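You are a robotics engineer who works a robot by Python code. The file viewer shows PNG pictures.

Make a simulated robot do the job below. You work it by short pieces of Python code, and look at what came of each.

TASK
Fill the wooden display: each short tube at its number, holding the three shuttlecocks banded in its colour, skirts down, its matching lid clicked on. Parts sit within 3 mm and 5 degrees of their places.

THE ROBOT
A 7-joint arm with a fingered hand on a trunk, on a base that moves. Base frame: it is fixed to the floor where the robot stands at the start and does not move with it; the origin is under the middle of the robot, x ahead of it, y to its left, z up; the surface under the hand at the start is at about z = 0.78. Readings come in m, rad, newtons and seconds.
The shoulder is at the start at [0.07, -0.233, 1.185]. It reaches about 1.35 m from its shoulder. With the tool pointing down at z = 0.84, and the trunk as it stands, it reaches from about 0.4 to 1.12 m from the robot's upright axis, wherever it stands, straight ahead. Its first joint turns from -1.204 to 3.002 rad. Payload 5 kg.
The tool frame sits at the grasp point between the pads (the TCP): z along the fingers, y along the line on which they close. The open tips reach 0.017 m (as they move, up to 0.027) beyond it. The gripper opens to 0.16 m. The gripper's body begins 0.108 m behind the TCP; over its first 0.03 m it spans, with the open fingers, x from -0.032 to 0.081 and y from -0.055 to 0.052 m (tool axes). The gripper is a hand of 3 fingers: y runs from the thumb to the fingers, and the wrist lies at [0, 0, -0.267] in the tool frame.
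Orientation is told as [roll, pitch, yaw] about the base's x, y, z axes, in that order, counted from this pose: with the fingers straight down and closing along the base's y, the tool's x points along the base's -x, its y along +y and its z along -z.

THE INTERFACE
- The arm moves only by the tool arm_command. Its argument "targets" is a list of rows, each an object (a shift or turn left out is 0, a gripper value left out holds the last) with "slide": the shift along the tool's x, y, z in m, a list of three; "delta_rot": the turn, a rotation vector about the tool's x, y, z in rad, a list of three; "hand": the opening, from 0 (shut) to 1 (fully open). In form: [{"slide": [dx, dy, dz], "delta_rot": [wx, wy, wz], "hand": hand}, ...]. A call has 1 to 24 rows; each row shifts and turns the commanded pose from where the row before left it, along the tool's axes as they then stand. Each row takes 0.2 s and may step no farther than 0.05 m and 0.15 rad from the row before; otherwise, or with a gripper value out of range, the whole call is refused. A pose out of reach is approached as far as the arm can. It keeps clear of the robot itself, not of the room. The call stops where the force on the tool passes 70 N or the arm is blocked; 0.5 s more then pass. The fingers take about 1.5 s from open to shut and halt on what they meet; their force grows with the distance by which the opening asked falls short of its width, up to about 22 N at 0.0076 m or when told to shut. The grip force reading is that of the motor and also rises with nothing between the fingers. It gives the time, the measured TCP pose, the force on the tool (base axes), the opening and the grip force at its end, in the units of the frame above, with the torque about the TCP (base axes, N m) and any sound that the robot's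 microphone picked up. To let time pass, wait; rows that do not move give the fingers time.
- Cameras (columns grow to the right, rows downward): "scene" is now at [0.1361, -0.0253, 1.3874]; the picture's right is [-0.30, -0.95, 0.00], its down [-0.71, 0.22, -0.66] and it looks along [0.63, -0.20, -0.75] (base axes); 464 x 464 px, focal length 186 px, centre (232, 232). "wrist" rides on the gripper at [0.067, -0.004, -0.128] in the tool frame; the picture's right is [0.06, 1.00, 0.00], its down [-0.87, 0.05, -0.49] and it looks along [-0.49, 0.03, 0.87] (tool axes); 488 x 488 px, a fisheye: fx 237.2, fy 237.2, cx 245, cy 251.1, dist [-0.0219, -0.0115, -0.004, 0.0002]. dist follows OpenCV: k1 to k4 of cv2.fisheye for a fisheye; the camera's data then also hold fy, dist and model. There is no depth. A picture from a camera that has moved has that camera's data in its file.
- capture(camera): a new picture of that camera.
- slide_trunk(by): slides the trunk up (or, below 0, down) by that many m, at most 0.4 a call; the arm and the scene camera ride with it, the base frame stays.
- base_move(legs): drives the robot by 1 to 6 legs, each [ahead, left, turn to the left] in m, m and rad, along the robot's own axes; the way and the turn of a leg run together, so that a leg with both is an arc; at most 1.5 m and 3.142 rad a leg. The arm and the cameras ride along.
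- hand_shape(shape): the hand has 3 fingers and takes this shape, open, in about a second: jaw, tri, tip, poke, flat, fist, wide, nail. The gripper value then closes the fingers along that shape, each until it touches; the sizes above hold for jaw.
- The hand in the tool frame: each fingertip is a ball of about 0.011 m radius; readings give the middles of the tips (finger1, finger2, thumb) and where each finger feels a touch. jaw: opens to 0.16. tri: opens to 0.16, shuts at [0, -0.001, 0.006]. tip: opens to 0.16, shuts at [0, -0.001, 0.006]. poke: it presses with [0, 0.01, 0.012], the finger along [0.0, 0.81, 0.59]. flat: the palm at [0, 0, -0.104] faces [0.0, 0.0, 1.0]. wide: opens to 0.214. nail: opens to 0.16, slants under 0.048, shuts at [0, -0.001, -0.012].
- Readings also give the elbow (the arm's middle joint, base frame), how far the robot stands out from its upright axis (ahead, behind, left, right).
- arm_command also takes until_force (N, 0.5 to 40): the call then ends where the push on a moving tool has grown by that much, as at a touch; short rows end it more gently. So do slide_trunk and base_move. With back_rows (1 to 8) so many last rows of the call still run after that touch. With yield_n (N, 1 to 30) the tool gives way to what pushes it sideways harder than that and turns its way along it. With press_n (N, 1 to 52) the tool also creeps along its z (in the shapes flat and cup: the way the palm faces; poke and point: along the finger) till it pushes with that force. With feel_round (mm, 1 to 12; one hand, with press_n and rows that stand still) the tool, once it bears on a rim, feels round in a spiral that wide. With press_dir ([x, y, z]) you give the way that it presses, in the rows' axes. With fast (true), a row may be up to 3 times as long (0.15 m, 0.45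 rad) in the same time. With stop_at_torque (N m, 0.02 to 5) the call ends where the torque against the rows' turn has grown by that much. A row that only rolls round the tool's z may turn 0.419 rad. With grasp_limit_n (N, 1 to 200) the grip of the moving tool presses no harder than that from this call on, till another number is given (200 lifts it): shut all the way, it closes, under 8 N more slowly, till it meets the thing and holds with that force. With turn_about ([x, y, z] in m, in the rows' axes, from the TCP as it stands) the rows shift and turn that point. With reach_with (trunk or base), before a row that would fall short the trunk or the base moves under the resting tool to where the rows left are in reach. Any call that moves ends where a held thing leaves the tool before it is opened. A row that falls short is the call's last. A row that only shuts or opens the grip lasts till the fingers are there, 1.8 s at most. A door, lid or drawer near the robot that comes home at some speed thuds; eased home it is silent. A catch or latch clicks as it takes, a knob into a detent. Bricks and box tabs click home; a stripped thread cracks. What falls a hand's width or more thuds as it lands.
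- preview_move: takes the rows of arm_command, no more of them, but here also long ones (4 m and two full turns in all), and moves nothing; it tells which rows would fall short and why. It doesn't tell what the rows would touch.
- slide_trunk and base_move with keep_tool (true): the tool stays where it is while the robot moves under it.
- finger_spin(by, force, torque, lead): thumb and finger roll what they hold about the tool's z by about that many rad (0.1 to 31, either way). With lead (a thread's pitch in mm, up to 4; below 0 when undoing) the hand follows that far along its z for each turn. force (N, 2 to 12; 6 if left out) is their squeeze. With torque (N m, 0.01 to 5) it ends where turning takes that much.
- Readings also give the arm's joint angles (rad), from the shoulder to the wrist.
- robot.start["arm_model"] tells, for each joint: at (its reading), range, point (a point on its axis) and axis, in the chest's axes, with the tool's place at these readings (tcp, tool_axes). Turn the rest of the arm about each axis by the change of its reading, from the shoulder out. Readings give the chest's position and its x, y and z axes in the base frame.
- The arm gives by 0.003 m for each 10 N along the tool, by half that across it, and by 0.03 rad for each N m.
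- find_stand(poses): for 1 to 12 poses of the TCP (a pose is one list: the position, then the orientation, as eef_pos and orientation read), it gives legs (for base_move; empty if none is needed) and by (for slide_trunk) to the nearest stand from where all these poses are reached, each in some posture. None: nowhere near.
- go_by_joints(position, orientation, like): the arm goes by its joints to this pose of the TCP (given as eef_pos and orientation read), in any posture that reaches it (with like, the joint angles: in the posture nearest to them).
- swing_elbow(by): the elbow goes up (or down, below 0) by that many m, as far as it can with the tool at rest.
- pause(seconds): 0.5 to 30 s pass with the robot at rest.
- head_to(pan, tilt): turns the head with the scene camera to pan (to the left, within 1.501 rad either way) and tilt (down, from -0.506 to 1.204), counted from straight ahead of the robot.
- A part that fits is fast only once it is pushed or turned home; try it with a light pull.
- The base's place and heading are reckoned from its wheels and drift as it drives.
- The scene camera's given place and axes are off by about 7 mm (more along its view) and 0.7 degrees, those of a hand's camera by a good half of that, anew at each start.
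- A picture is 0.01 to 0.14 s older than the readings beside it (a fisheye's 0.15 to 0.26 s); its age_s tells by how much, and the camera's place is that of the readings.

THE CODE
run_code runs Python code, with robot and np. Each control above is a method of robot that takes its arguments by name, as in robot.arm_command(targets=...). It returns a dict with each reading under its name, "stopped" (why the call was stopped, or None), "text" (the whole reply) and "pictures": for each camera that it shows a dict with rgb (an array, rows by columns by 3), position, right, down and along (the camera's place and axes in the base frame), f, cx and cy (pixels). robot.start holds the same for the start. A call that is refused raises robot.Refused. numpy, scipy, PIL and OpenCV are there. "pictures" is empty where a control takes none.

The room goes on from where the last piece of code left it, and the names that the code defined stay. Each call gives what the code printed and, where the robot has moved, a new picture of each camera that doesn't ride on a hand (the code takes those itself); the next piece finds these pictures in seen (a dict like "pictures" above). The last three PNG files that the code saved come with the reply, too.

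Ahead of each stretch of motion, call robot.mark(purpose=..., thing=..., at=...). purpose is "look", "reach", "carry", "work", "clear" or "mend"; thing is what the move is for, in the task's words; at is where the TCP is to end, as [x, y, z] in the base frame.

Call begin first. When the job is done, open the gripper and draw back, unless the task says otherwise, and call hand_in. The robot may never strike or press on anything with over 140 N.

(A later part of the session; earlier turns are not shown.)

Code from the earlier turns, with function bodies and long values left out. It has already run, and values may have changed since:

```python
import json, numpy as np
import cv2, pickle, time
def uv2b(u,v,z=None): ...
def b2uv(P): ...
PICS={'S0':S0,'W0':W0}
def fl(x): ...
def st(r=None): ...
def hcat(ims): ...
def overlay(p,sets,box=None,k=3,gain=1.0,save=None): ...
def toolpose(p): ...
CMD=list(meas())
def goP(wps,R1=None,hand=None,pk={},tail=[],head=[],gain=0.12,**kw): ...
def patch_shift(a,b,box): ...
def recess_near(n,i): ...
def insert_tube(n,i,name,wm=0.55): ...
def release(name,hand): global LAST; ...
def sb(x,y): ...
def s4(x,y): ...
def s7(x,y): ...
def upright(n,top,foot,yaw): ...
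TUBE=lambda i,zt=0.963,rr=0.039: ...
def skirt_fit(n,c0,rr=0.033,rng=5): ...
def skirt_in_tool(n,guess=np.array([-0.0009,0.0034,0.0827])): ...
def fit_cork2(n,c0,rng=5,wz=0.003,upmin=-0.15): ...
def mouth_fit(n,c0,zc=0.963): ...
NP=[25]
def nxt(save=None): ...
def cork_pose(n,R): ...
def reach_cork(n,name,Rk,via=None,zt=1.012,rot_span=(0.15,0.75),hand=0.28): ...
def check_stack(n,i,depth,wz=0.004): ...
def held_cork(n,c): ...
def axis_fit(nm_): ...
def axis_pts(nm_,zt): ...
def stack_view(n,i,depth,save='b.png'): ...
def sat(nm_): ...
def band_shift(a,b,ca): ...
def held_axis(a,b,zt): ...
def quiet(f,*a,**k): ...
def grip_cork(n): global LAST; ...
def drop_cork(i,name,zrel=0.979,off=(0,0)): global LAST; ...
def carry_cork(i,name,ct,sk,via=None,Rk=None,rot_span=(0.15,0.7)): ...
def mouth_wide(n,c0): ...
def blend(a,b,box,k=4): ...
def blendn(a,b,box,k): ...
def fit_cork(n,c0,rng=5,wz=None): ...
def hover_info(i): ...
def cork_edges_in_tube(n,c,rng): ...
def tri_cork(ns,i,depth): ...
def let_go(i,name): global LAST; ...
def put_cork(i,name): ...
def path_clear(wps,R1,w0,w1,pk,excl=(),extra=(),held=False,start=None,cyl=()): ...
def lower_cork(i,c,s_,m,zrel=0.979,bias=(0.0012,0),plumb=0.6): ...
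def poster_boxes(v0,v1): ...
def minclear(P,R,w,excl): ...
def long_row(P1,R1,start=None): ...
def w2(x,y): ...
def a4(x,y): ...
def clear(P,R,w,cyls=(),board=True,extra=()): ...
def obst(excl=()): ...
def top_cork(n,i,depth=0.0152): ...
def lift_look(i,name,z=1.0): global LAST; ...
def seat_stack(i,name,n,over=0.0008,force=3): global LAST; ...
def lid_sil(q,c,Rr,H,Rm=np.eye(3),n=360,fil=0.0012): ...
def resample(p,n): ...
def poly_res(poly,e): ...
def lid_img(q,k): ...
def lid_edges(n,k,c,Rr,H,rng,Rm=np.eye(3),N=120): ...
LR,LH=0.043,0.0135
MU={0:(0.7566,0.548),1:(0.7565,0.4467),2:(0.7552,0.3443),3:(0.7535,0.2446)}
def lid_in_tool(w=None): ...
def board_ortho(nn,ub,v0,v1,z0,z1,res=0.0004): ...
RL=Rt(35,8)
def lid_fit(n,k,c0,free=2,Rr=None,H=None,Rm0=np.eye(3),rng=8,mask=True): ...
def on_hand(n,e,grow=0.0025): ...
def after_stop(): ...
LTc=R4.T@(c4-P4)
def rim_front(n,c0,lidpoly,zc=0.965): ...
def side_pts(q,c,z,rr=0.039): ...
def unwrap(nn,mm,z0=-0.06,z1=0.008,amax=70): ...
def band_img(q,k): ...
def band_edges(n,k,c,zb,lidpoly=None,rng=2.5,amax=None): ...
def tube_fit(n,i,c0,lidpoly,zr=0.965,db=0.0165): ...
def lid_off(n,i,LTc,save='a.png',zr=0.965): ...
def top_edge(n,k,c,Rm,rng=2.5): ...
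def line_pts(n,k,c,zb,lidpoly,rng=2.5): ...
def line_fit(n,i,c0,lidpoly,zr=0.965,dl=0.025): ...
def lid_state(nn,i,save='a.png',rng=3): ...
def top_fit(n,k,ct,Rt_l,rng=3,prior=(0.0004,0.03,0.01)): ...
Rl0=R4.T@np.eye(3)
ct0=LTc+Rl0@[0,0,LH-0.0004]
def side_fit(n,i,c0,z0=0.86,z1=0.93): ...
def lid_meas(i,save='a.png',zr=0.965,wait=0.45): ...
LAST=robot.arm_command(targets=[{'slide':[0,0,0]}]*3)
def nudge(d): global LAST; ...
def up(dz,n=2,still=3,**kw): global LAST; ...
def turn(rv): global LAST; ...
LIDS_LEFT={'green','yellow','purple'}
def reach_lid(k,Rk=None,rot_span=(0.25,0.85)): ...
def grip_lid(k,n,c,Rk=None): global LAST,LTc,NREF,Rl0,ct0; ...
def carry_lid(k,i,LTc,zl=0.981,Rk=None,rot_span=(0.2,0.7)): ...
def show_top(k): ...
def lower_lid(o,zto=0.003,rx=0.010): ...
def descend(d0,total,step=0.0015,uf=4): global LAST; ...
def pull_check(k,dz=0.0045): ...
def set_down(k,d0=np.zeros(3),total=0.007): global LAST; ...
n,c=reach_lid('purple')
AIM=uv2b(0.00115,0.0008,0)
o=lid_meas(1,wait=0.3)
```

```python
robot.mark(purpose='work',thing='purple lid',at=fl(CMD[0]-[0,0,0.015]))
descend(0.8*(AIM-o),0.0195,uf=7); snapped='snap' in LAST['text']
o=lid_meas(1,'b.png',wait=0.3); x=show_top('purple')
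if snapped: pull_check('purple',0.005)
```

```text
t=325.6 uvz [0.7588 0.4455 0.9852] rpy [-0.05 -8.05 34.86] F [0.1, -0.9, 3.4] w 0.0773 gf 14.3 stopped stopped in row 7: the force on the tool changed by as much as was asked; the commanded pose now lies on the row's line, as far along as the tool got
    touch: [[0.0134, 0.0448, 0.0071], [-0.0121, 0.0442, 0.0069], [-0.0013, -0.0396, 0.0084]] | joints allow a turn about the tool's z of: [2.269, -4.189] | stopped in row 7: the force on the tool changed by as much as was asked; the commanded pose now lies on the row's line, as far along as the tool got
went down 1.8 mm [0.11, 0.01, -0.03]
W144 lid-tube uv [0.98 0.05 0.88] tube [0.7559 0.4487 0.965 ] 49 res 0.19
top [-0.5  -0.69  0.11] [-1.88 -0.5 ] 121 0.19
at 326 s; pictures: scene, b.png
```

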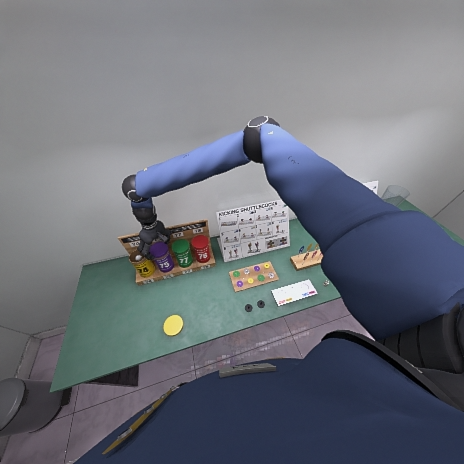

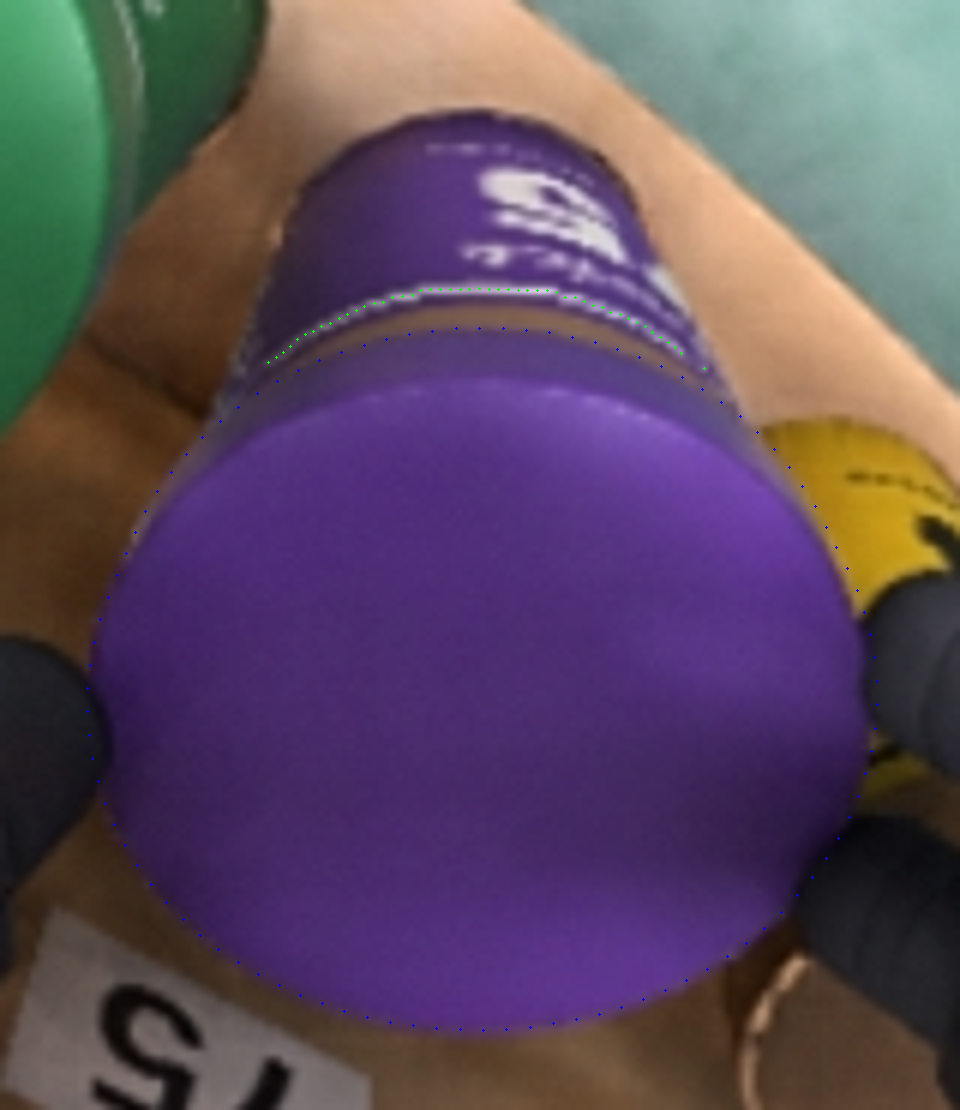

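```python
robot.mark(purpose='mend',thing='purple lid',at=fl(CMD[0]-[0,0,0.012]))
d1=np.array([0,0,0.003]); d2=uv2b(0,0.0008,0)
LAST=robot.arm_command(targets=[{'slide':fl(CMD[1].T@d1)},{'slide':fl(CMD[1].T@d2)}]+[{'slide':[0,0,0]}]*3); CMD[0]=CMD[0]+d1+d2; st()
o=lid_meas(1,wait=0.3); x=show_top('purple')
```

```text
t=326.8 uvz [0.759  0.4449 0.9856] rpy [-0.29 -8.17 34.87] F [0.1, 0.0, -0.5] w 0.0773 gf 13.1 stopped None
    mean force: [-0.17, 0.05, 0.05] | touch: [[0.0122, 0.044, 0.0063], [-0.0117, 0.0446, 0.0084], [-0.0007, -0.0401, 0.0081]] | joints allow a turn about the tool's z of: [2.269, -4.189]
W145 lid-tube uv [1.32 0.71 1.12] tube [0.7562 0.4471 0.965 ] 55 res 0.10
top [-0.61 -0.6   0.93] [-1.21  0.66] 122 0.20
at 327 s; pictures: scene, a.png
```

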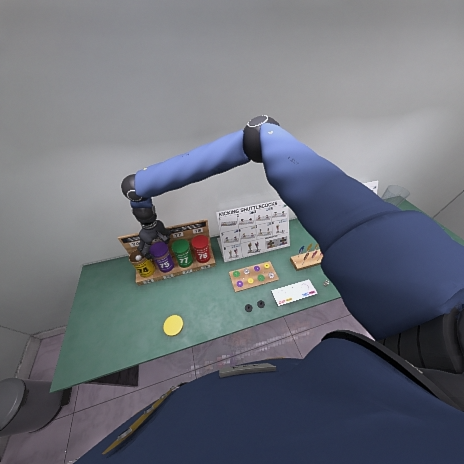

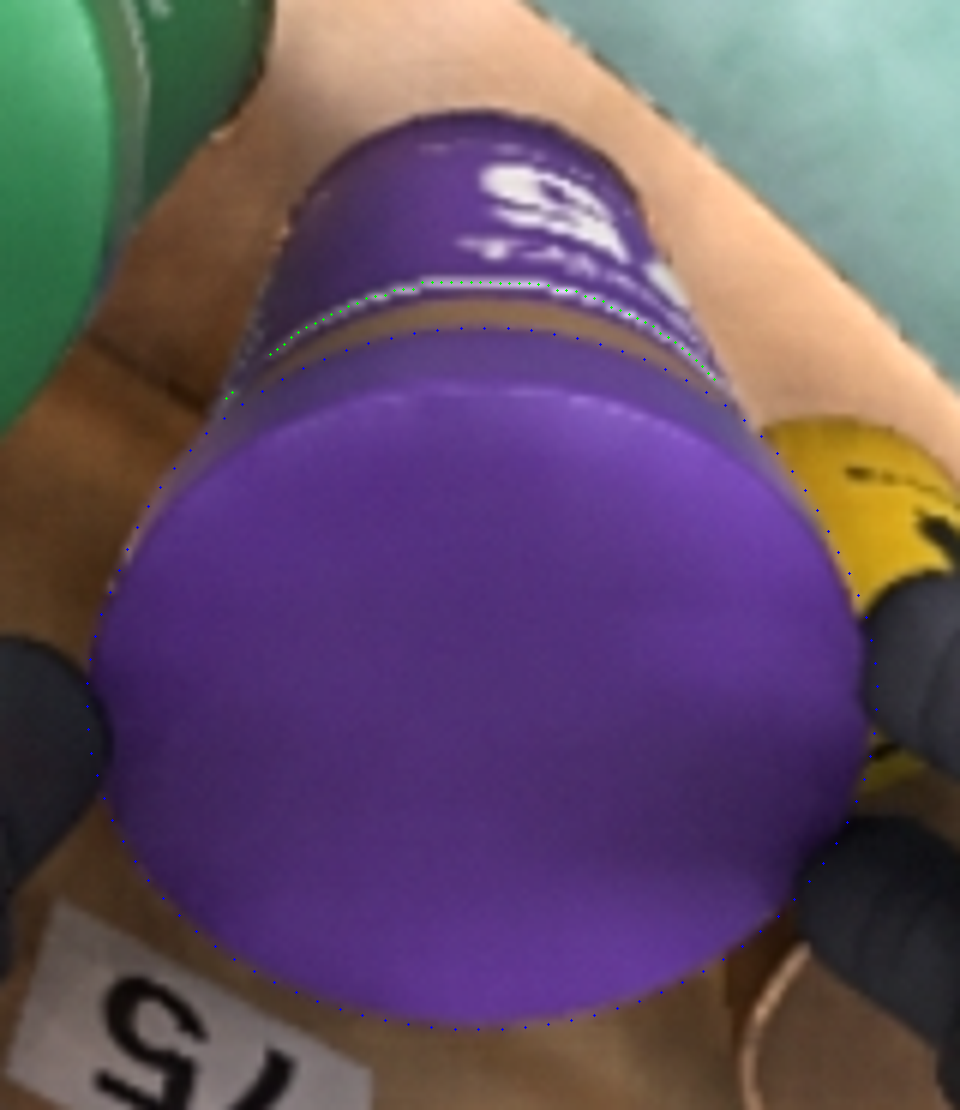

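```python
TOP0=np.array([0.0002,0.0002,-0.0007])
def true_off(o,x):
    dx=x[:3]-TOP0; dx=dx-np.array([-0.45,0.03,0.89])*min(max(dx[2],0),0.0006)   # part of the depth is colour bleed
    dx=dx+np.cross([x[3]-0.003,x[4]-0.008,0],[0,0,0.013]); t=o+CMD[1]@dx; print('true offset',np.round(b2uv(t)*1000,2),'aim',b2uv(AIM)*1000); return t
AIM=uv2b(0.0013,0.00085,0)
t=true_off(o,x); d=AIM-t; d[2]=0.0008
nudge(d); o=lid_meas(1,wait=0.3); x=show_top('purple'); t=true_off(o,x)
```

```text
true offset [2.13 0.66 0.11] aim [1.3  0.85 0.  ]
t=327.7 uvz [0.7575 0.4457 0.9867] rpy [-0.27 -8.07 34.82] F [-0.4, -0.8, 0.1] w 0.0773 gf 14.1 stopped None
    mean force: [-0.02, -0.37, 0.25] | touch: [[0.0135, 0.0436, 0.0079], [-0.0119, 0.0442, 0.0089], [-0.0009, -0.0406, 0.0079]] | joints allow a turn about the tool's z of: [2.269, -4.189]
W146 lid-tube uv [0.72 1.6  2.27] tube [0.7553 0.447  0.965 ] 55 res 0.11
top [-0.46 -0.62  0.52] [-1.21  0.98] 121 0.19
true offset [1.32 1.37 1.63] aim [1.3  0.85 0.  ]
at 328 s; pictures: scene, a.png
```

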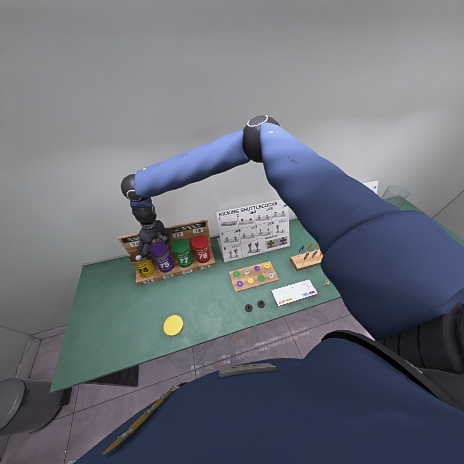

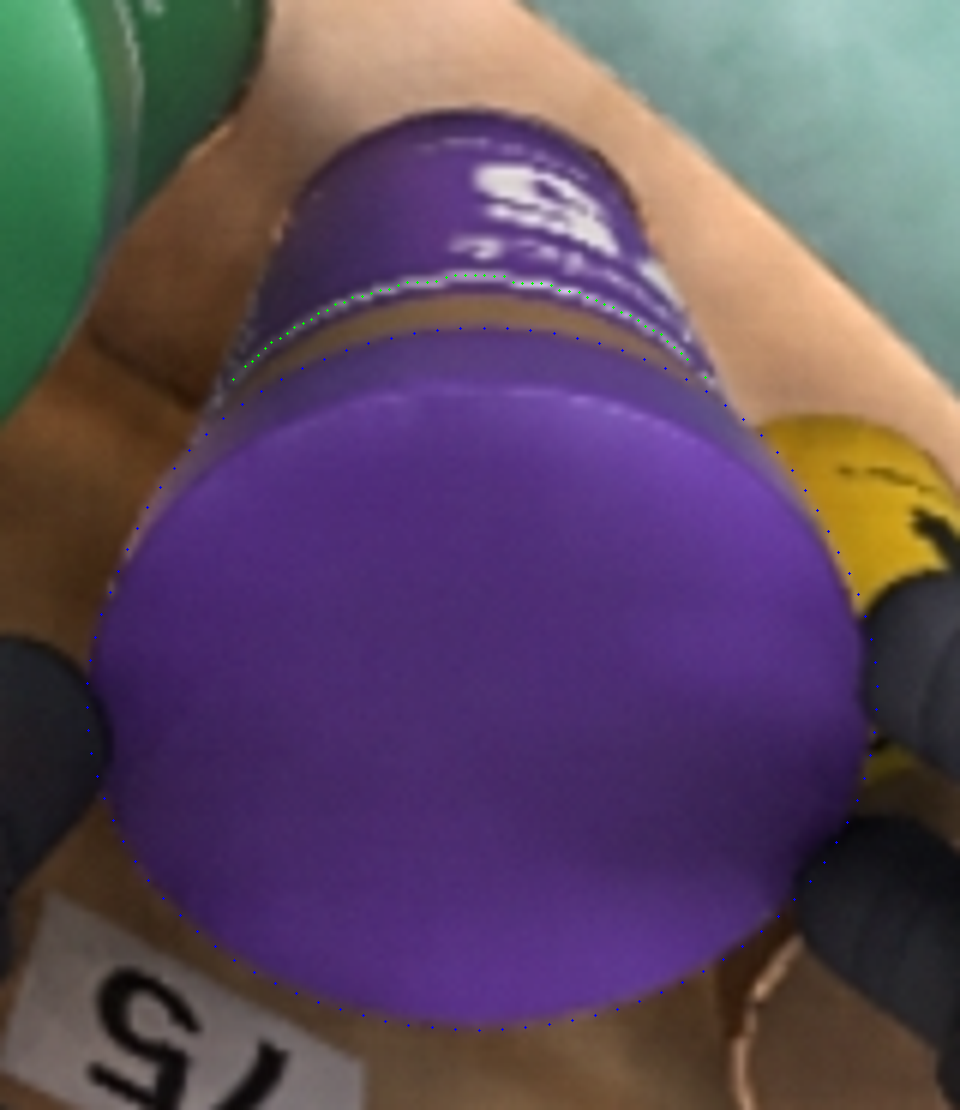

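```python
robot.mark(purpose='work',thing='purple lid',at=fl(CMD[0]-[0,0,0.014]))
descend(np.zeros(3),0.0195,uf=7); snapped='snap' in LAST['text']
o=lid_meas(1,'b.png',wait=0.3); x=show_top('purple'); t=true_off(o,x)
if snapped: pull_check('purple',0.005)
```

```text
t=330.9 uvz [0.7566 0.4454 0.9722] rpy [-0.37 -8.18 34.94] F [1.2, 0.0, 3.1] w 0.0774 gf 14.2 stopped stopped in row 13: the force on the tool changed by as much as was asked; the commanded pose now lies on the row's line, as far along as the tool got
    touch: [[0.013, 0.0441, 0.0075], [-0.012, 0.0442, 0.008], [-0.0012, -0.0409, 0.0071]] | joints allow a turn about the tool's z of: [2.269, -4.189] | heard: snap | stopped in row 13: the force on the tool changed by as much as was asked; the commanded pose now lies on the row's line, as far along as the tool got
went down 14.5 mm [-0.01, -0.05, 0.01]
W147 lid-tube uv [  0.81   1.32 -12.27] tube [0.7543 0.447  0.965 ] 37 res 0.13
top [-0.76 -0.48  0.06] [-0.63 -0.28] 123 0.18
true offset [  1.82   1.4  -12.37] aim [1.3  0.85 0.  ]
t=332.2 uvz [0.7555 0.4441 0.9773] rpy [-0.24 -8.08 34.88] F [0.2, -0.2, -0.4] w 0.0773 gf 13.7 stopped None
    mean force: [-0.09, -0.08, -0.67] | touch: [[0.0131, 0.0433, 0.0086], [-0.0124, 0.0441, 0.0077], [-0.0006, -0.0399, 0.0082]] | joints allow a turn about the tool's z of: [2.269, -4.189]
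at 332 s; pictures: scene, b.png, a.png
```

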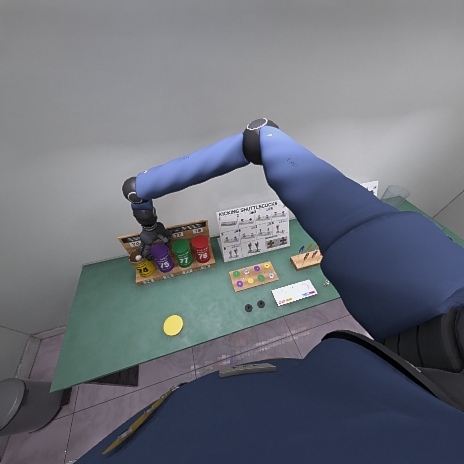

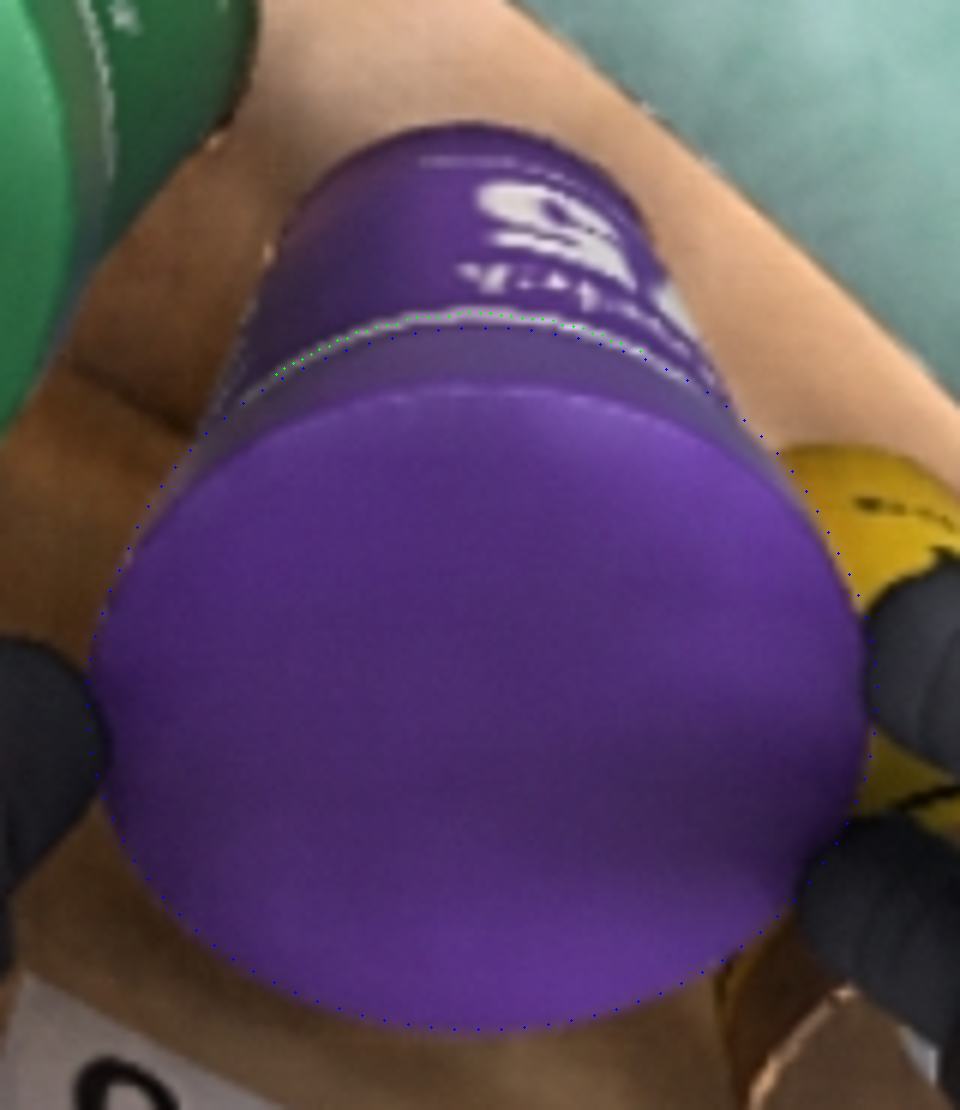

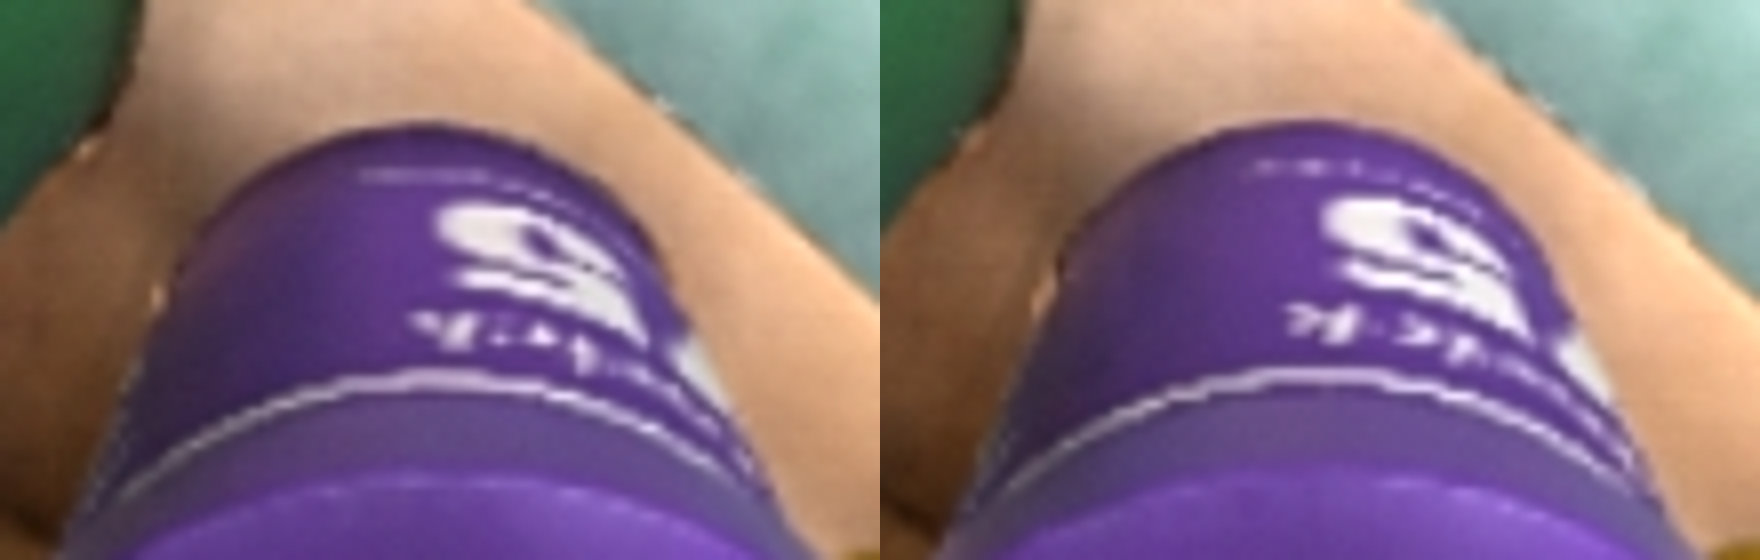

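```python
n=set_down('purple',uv2b(0.0012,0,0),total=0.008)
assert LAST['grip_width']>0.087 and 'touch' not in LAST
n,c=reach_lid('yellow')
```

```text
t=333.9 uvz [0.7584 0.4463 0.9741] rpy [-0.26 -8.13 34.85] F [0.0, 0.3, 1.9] w 0.0773 gf 14.4 stopped stopped in row 6: the force on the tool changed by as much as was asked; the commanded pose now lies on the row's line, as far along as the tool got
    touch: [[0.0123, 0.045, 0.007], [-0.0115, 0.0445, 0.0071], [-0.0002, -0.0408, 0.008]] | joints allow a turn about the tool's z of: [2.269, -4.189] | stopped in row 6: the force on the tool changed by as much as was asked; the commanded pose now lies on the row's line, as far along as the tool got
t=335.1 uvz [0.7585 0.4462 0.9738] rpy [-0.32 -8.14 34.84] F [0.1, 0.0, 0.0] w 0.0908 gf 0.0 stopped None
    mean force: [0.03, 0.14, 0.78] | joints allow a turn about the tool's z of: [2.269, -4.189]
13 [(0.3, 4), (2.4, 4), (22.7, 4), (42.9, 1), (55.4, 1), (80.4, 1), (111.8, 1), (144.6, 2), (177.1, 2), (204.1, 2), (213.9, 2), (217.0, 2), (218.6, 2)]
at grasp []
t=338.3 rows 13 at [0.4498 0.447  0.8333] err [ 2.1 -1.1  1.3] [ 0.08  0.11 -0.27] F [-0.6, 0.8, 0.0] w 0.0977 gf 0.0
    mean force: [0.67, -0.09, 0.04]
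W150 [0.4491 0.4468 0.786 ] 160 0.10691080672387522
at 338 s; pictures: scene, b.png, a.png
```

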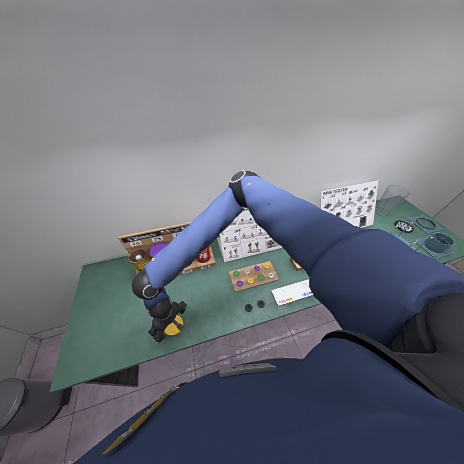

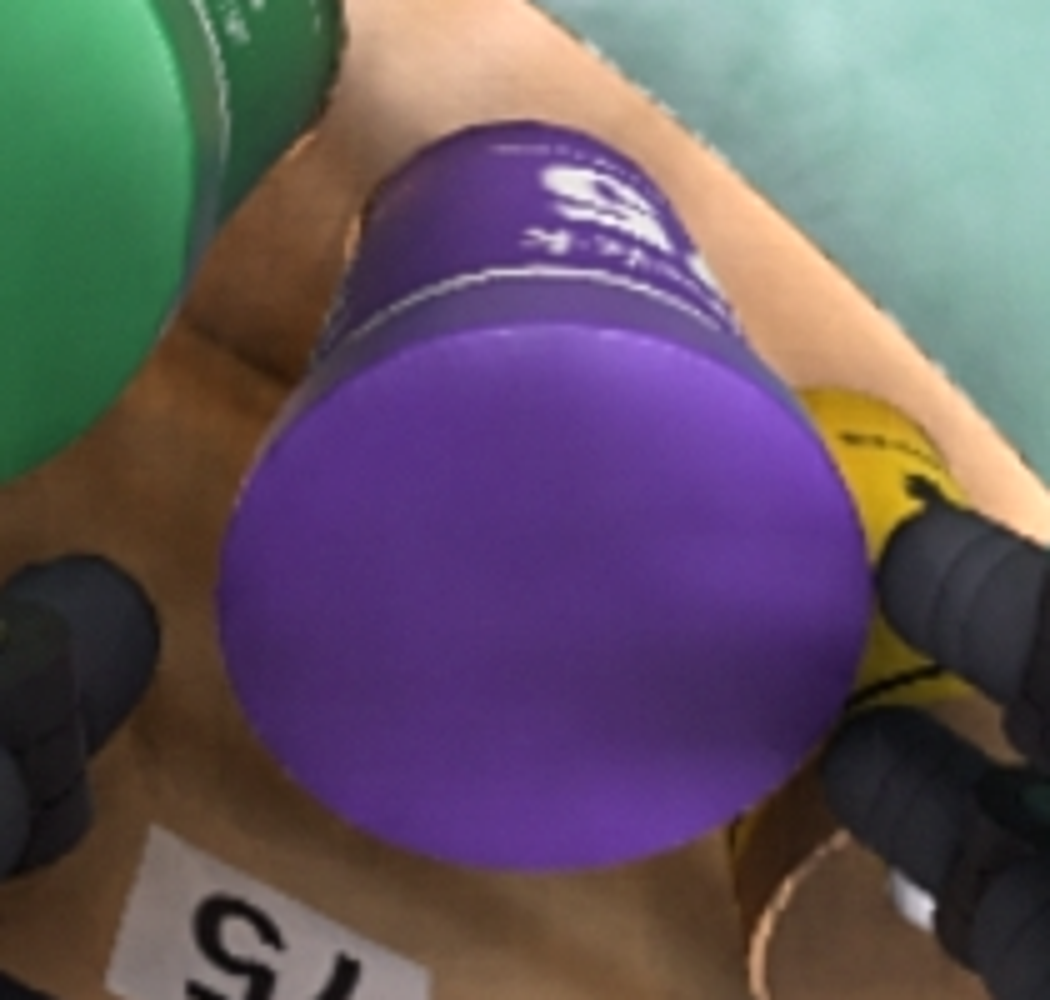

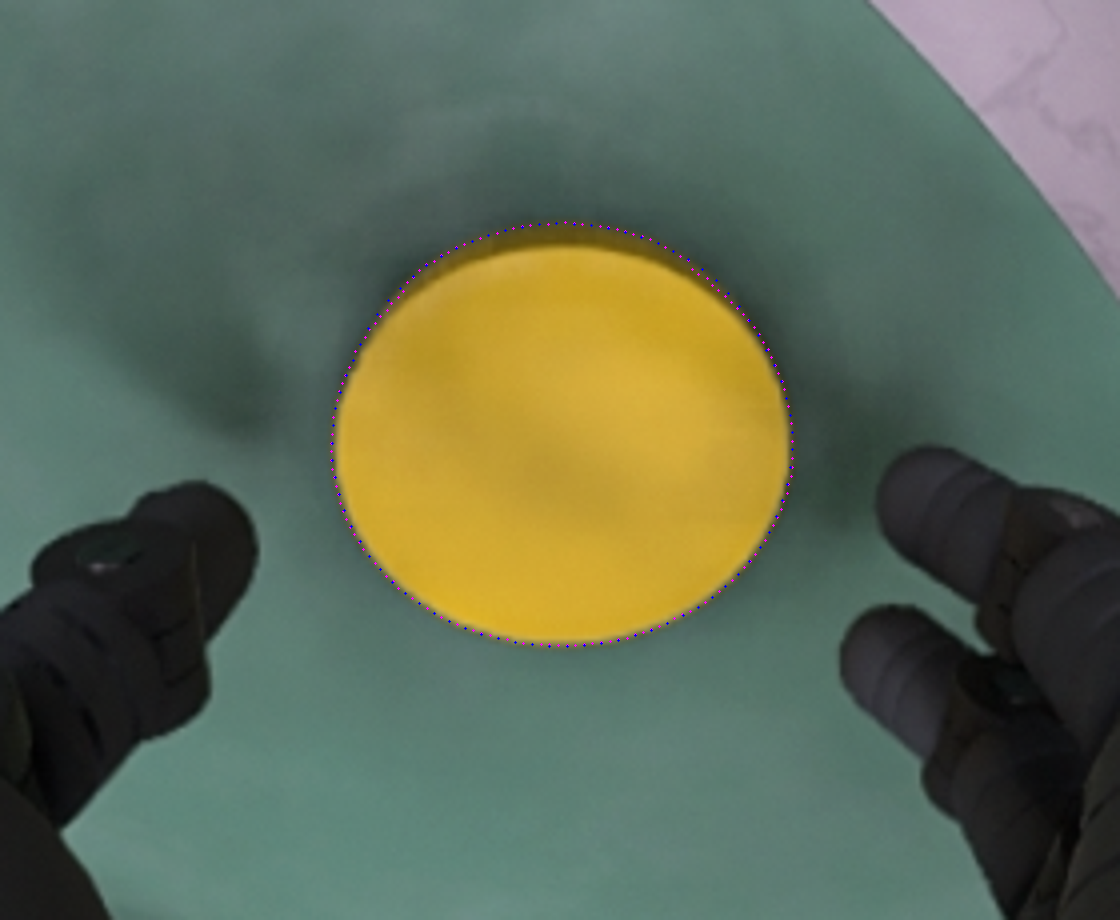

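```python
def grip_lid(k,n,c,Rr):
    global LAST,LTc,Rl0,ct0,NREF,TOP0
    Rk=RL
    P,R=toolpose(PICS[n]); T=CMD[0]+(c+[0,0,0.012]-Rk@np.array([0.0004,0.002,0.0066])-P)
    r=goP([T+[0,0,0.02],T+[0,0,0.004]],Rk,pk=dict(vmax=0.012,vstart=0.008,vend=0.005,blend=0.01),gain=0)
    LAST=robot.arm_command(targets=[{'slide':fl(CMD[1].T@[0,0,-0.0012])}]*9,until_force=2.5); st(); assert LAST['stopped']
    after_stop(); time.sleep(0.3); n3=nxt(); P3,R3=toolpose(PICS[n3])
    for it in range(2):
        c3,Rm,e3,res=lid_fit(n3,k,c,free=3,rng=6,Rr=Rr); t3=R3.T@(c3+[0,0,0.012]-P3); print('R',Rr,b2uv(c3),len(e3),'%.2f'%res,'in tool',t3*1000)
        if it==0: Rr=Rr*(1+(0.0065-t3[2])/0.135)
    assert abs(t3[0])<0.004 and abs(t3[1]-0.0025)<0.004 and abs(Rr-0.0433)<0.001
    d=CMD[1]@np.array([t3[0]-0.0004,0,0]); d[2]=0.0001
    LAST=robot.arm_command(targets=[{'slide':fl(CMD[1].T@d),'hand':0.57},{'hand':0.0},{'slide':[0,0,0]}],grasp_limit_n=14); CMD[0]=CMD[0]+d; st()
    assert 0.074<LAST['grip_width']<0.082
    time.sleep(0.3); n4=nxt(); NREF=n4
    c4,Rm4,e4,res=lid_fit(n4,k,c3,free=3,rng=5,Rr=Rr); P4,R4=toolpose(PICS[n4]); print(b2uv(c4),len(e4),'%.2f'%res,'in tool',R4.T@(c4+[0,0,0.012]-P4)*1000)
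    LTc=R4.T@(c4-P4); Rl0=R4.T.copy(); ct0=LTc+Rl0@[0,0,LH-0.0004]; LIDS_LEFT.discard(k)
    x,e,res=top_fit(n4,k,ct0,Rl0,prior=(0.002,0.1,0.05)); print('top',np.round(x[:3]*1000,2),np.round(np.degrees(x[3:]),2),len(e),'%.2f'%res); TOP0=x[:3].copy()
    overlay(PICS[n4],[(e4,(255,0,255))],(110,100,390,330),4,1.1,'b.png')
c,Rm,e,res=lid_fit(n,'yellow',c,free=3,rng=4,Rr=0.0434); print(b2uv(c))
grip_lid('yellow',n,c,0.0434)
MU[0]=(0.7556,0.548)
r=carry_lid('yellow',0,LTc)
o=lid_meas(0,wait=0.3); x=show_top('yellow'); t=true_off(o,x)
```

```text
[0.4497 0.4473 0.7846]
t=339.5 rows 4 at [0.4487 0.4462 0.805 ] err [ 0.1 -0.1 -1. ] [ 0.15  0.18 -0.15] F [0.1, 0.5, 0.5] w 0.0977 gf 0.2
t=341.2 uvz [0.4474 0.4464 0.8012] rpy [ 0.21 -8.04 34.77] F [-0.5, 0.5, 0.6] w 0.0979 gf 0.1 stopped stopped in row 6: the force on the tool changed by as much as was asked; the commanded pose now lies on the row's line, as far along as the tool got
    joints allow a turn about the tool's z of: [1.92, -4.363] | stopped in row 6: the force on the tool changed by as much as was asked; the commanded pose now lies on the row's line, as far along as the tool got
R 0.0434 [0.4485 0.4487 0.7835] 160 0.11 in tool [-1.3353  1.2654  5.9539]
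R 0.043575562214638916 [0.4487 0.4489 0.783 ] 160 0.10 in tool [-1.6101  1.2965  6.4824]
t=342.8 uvz [0.4479 0.4472 0.8018] rpy [ 0.26 -7.9  34.83] F [-0.1, 0.1, 1.7] w 0.0771 gf 14.1 stopped None
    mean force: [-0.3, -0.15, 0.92] | touch: [[0.0127, 0.043, 0.0062], [-0.013, 0.0416, 0.0084], [0.0003, -0.0408, 0.0049]] | joints allow a turn about the tool's z of: [1.92, -4.363]
[0.4478 0.4492 0.7831] 123 0.11 in tool [-0.0576  1.6502  6.7581]
top [ 1.04  0.01 -2.37] [0.26 0.46] 118 0.10
16 [(217.6, 2), (217.6, 2), (216.6, 2), (205.4, 2), (183.6, 1), (153.4, 1), (123.2, 1), (95.8, 1), (72.4, 1), (57.1, 1), (51.8, 1), (27.0, 4), (10.9, 4), (6.3, 4), (5.1, 4), (4.3, 4)]
lid clearance 0.012999999999999456
t=346.7 rows 16 at [0.7562 0.5473 1.0004] err [0.6 1.2 0.7] [ 0.24  0.03 -0.18] F [0.2, 0.4, 0.5] w 0.077 gf 14.1
    mean force: [0.09, -0.16, 0.02] | touch: [[0.0126, 0.0422, 0.0069], [-0.0133, 0.0427, 0.0081], [0.0016, -0.0408, 0.0052]]
W153 lid-tube uv [ 0.02 -0.19 16.68] tube [0.7561 0.5494 0.965 ] 46 res 0.19
top [0.03 0.27 0.75] [ 0.74 -0.72] 117 0.28
true offset [ 1.07  0.68 14.26] aim [1.3  0.85 0.  ]
at 347 s; pictures: scene, b.png, a.png
```

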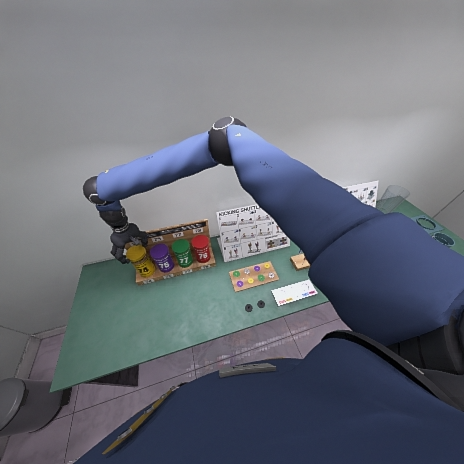

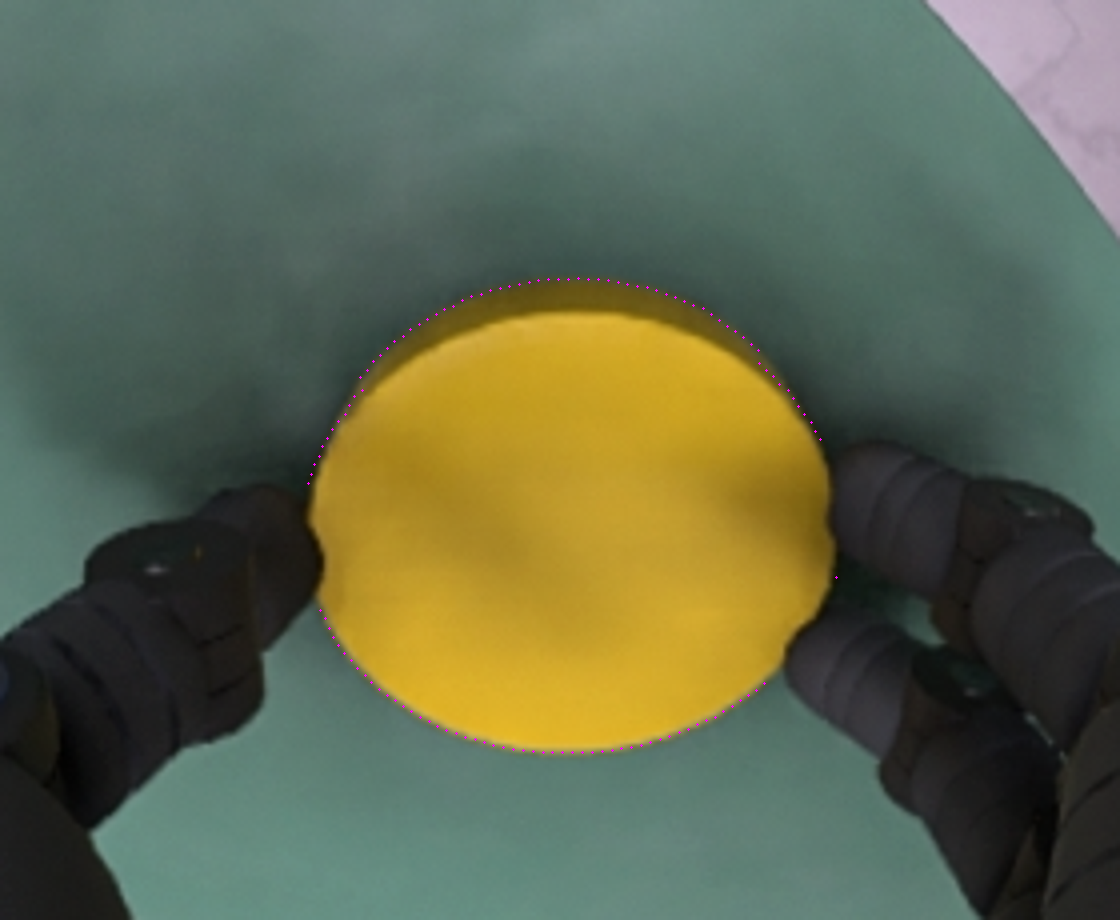

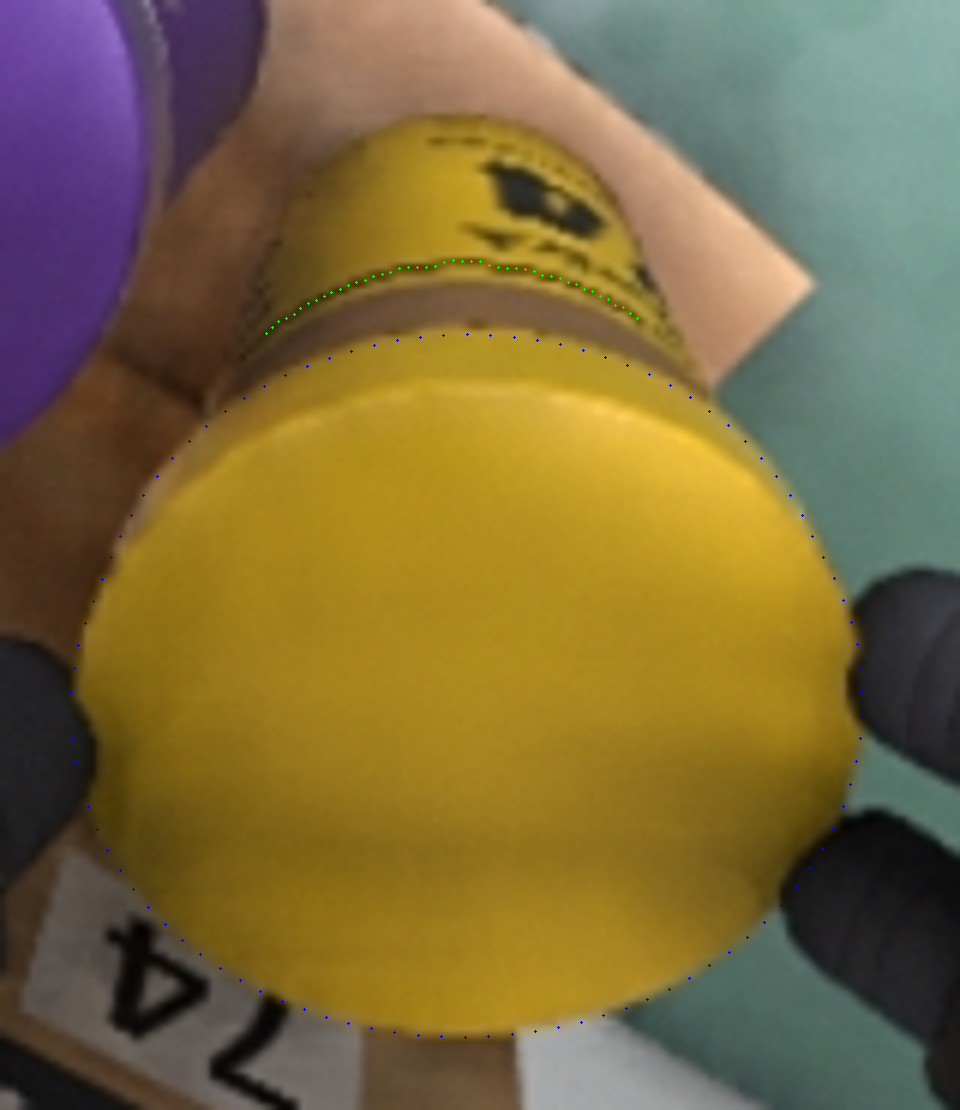

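```python
LTc=LTc+np.array([0.0005,0,0.0001]); o=o+CMD[1]@np.array([0.0005,0,0.0001])
r=lower_lid(o,rx=0.004)
o=lid_meas(0,wait=0.3); x=show_top('yellow')
hcat([overlay(PICS[k],[],(185,135,325,305),4,1.3) for k in('W135','W146','W%d'%NP[0])]).save('b.png')
```

```text
shift [  1.6271   1.3724 -13.5102]
t=348.2 rows 4 at [0.7566 0.5478 0.9855] err [-0.7  0.3 -0.6] [ 0.17 -0.18 -0.17] F [-0.1, -0.1, 0.3] w 0.077 gf 14.5
    mean force: [-0.06, 0.15, -0.41] | touch: [[0.012, 0.0422, 0.0069], [-0.0128, 0.0424, 0.0078], [0.0014, -0.0413, 0.0043]]
W154 lid-tube uv [1.19 1.14 1.67] tube [0.755  0.5483 0.965 ] 54 res 0.20
top [ 0.5 -0.1 -1.2] [ 2.12 -0.27] 114 0.19
at 348 s; pictures: scene, a.png, b.png
```

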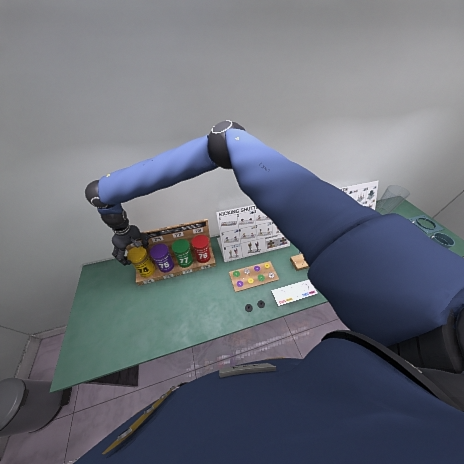

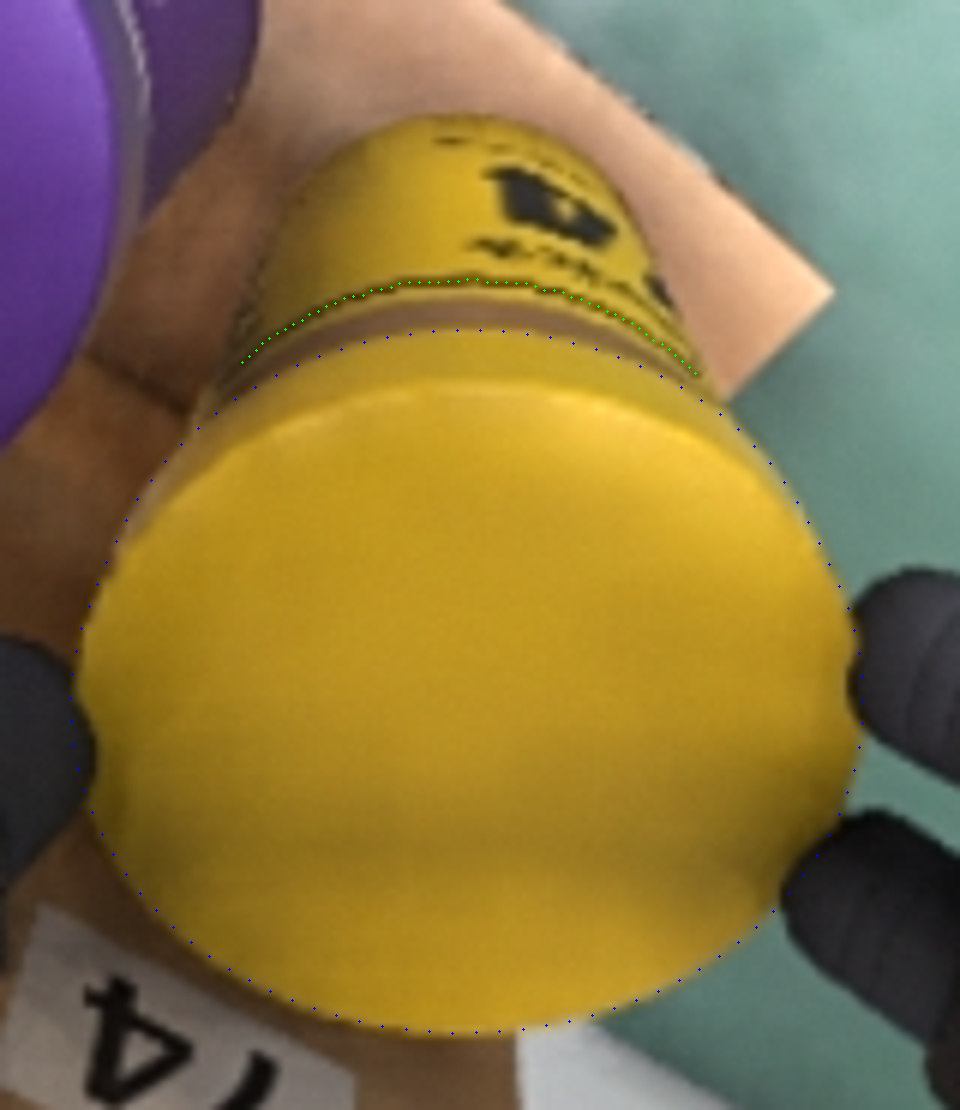

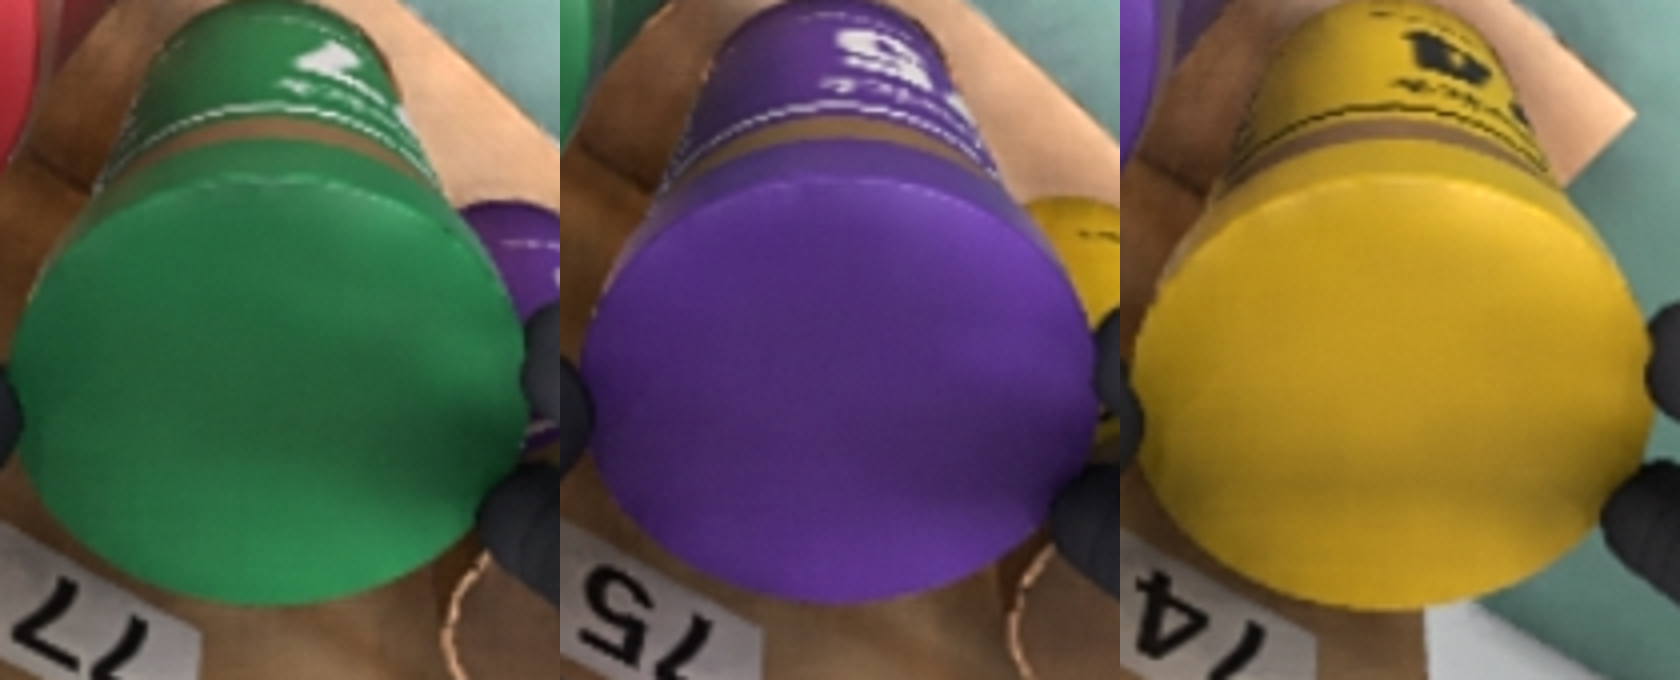

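```python
robot.mark(purpose='work',thing='yellow lid',at=fl(CMD[0]-[0,0,0.014]))
descend(np.zeros(3),0.0195,uf=7); snapped='snap' in LAST['text']
o=lid_meas(0,'b.png',wait=0.3); x=show_top('yellow')
if snapped: pull_check('yellow',0.0045)
```

```text
t=351.7 uvz [0.7568 0.5487 0.9703] rpy [ 0.22 -8.3  34.78] F [0.1, -0.5, 2.6] w 0.0769 gf 13.5 stopped stopped in row 13: the force on the tool changed by as much as was asked; the commanded pose now lies on the row's line, as far along as the tool got
    touch: [[0.012, 0.0419, 0.0062], [-0.0132, 0.042, 0.0076], [0.0007, -0.0411, 0.0055]] | joints allow a turn about the tool's z of: [2.269, -4.189] | heard: snap | stopped in row 13: the force on the tool changed by as much as was asked; the commanded pose now lies on the row's line, as far along as the tool got
went down 15.2 mm [0.08, -0.01, 0.03]
W155 lid-tube uv [  1.55   1.43 -13.54] tube [0.7548 0.549  0.965 ] 42 res 0.11
top [ 0.18 -0.06 -0.72] [ 1.9  -1.09] 114 0.16
t=352.9 uvz [0.7561 0.5472 0.9743] rpy [-0.08 -8.18 34.87] F [0.0, 0.4, -0.4] w 0.0769 gf 14.0 stopped None
    mean force: [-0.04, 0.71, -0.77] | touch: [[0.0118, 0.0417, 0.0069], [-0.0128, 0.0421, 0.0076], [0.0012, -0.0413, 0.0049]] | joints allow a turn about the tool's z of: [2.269, -4.189]
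at 353 s; pictures: scene, b.png, a.png
```

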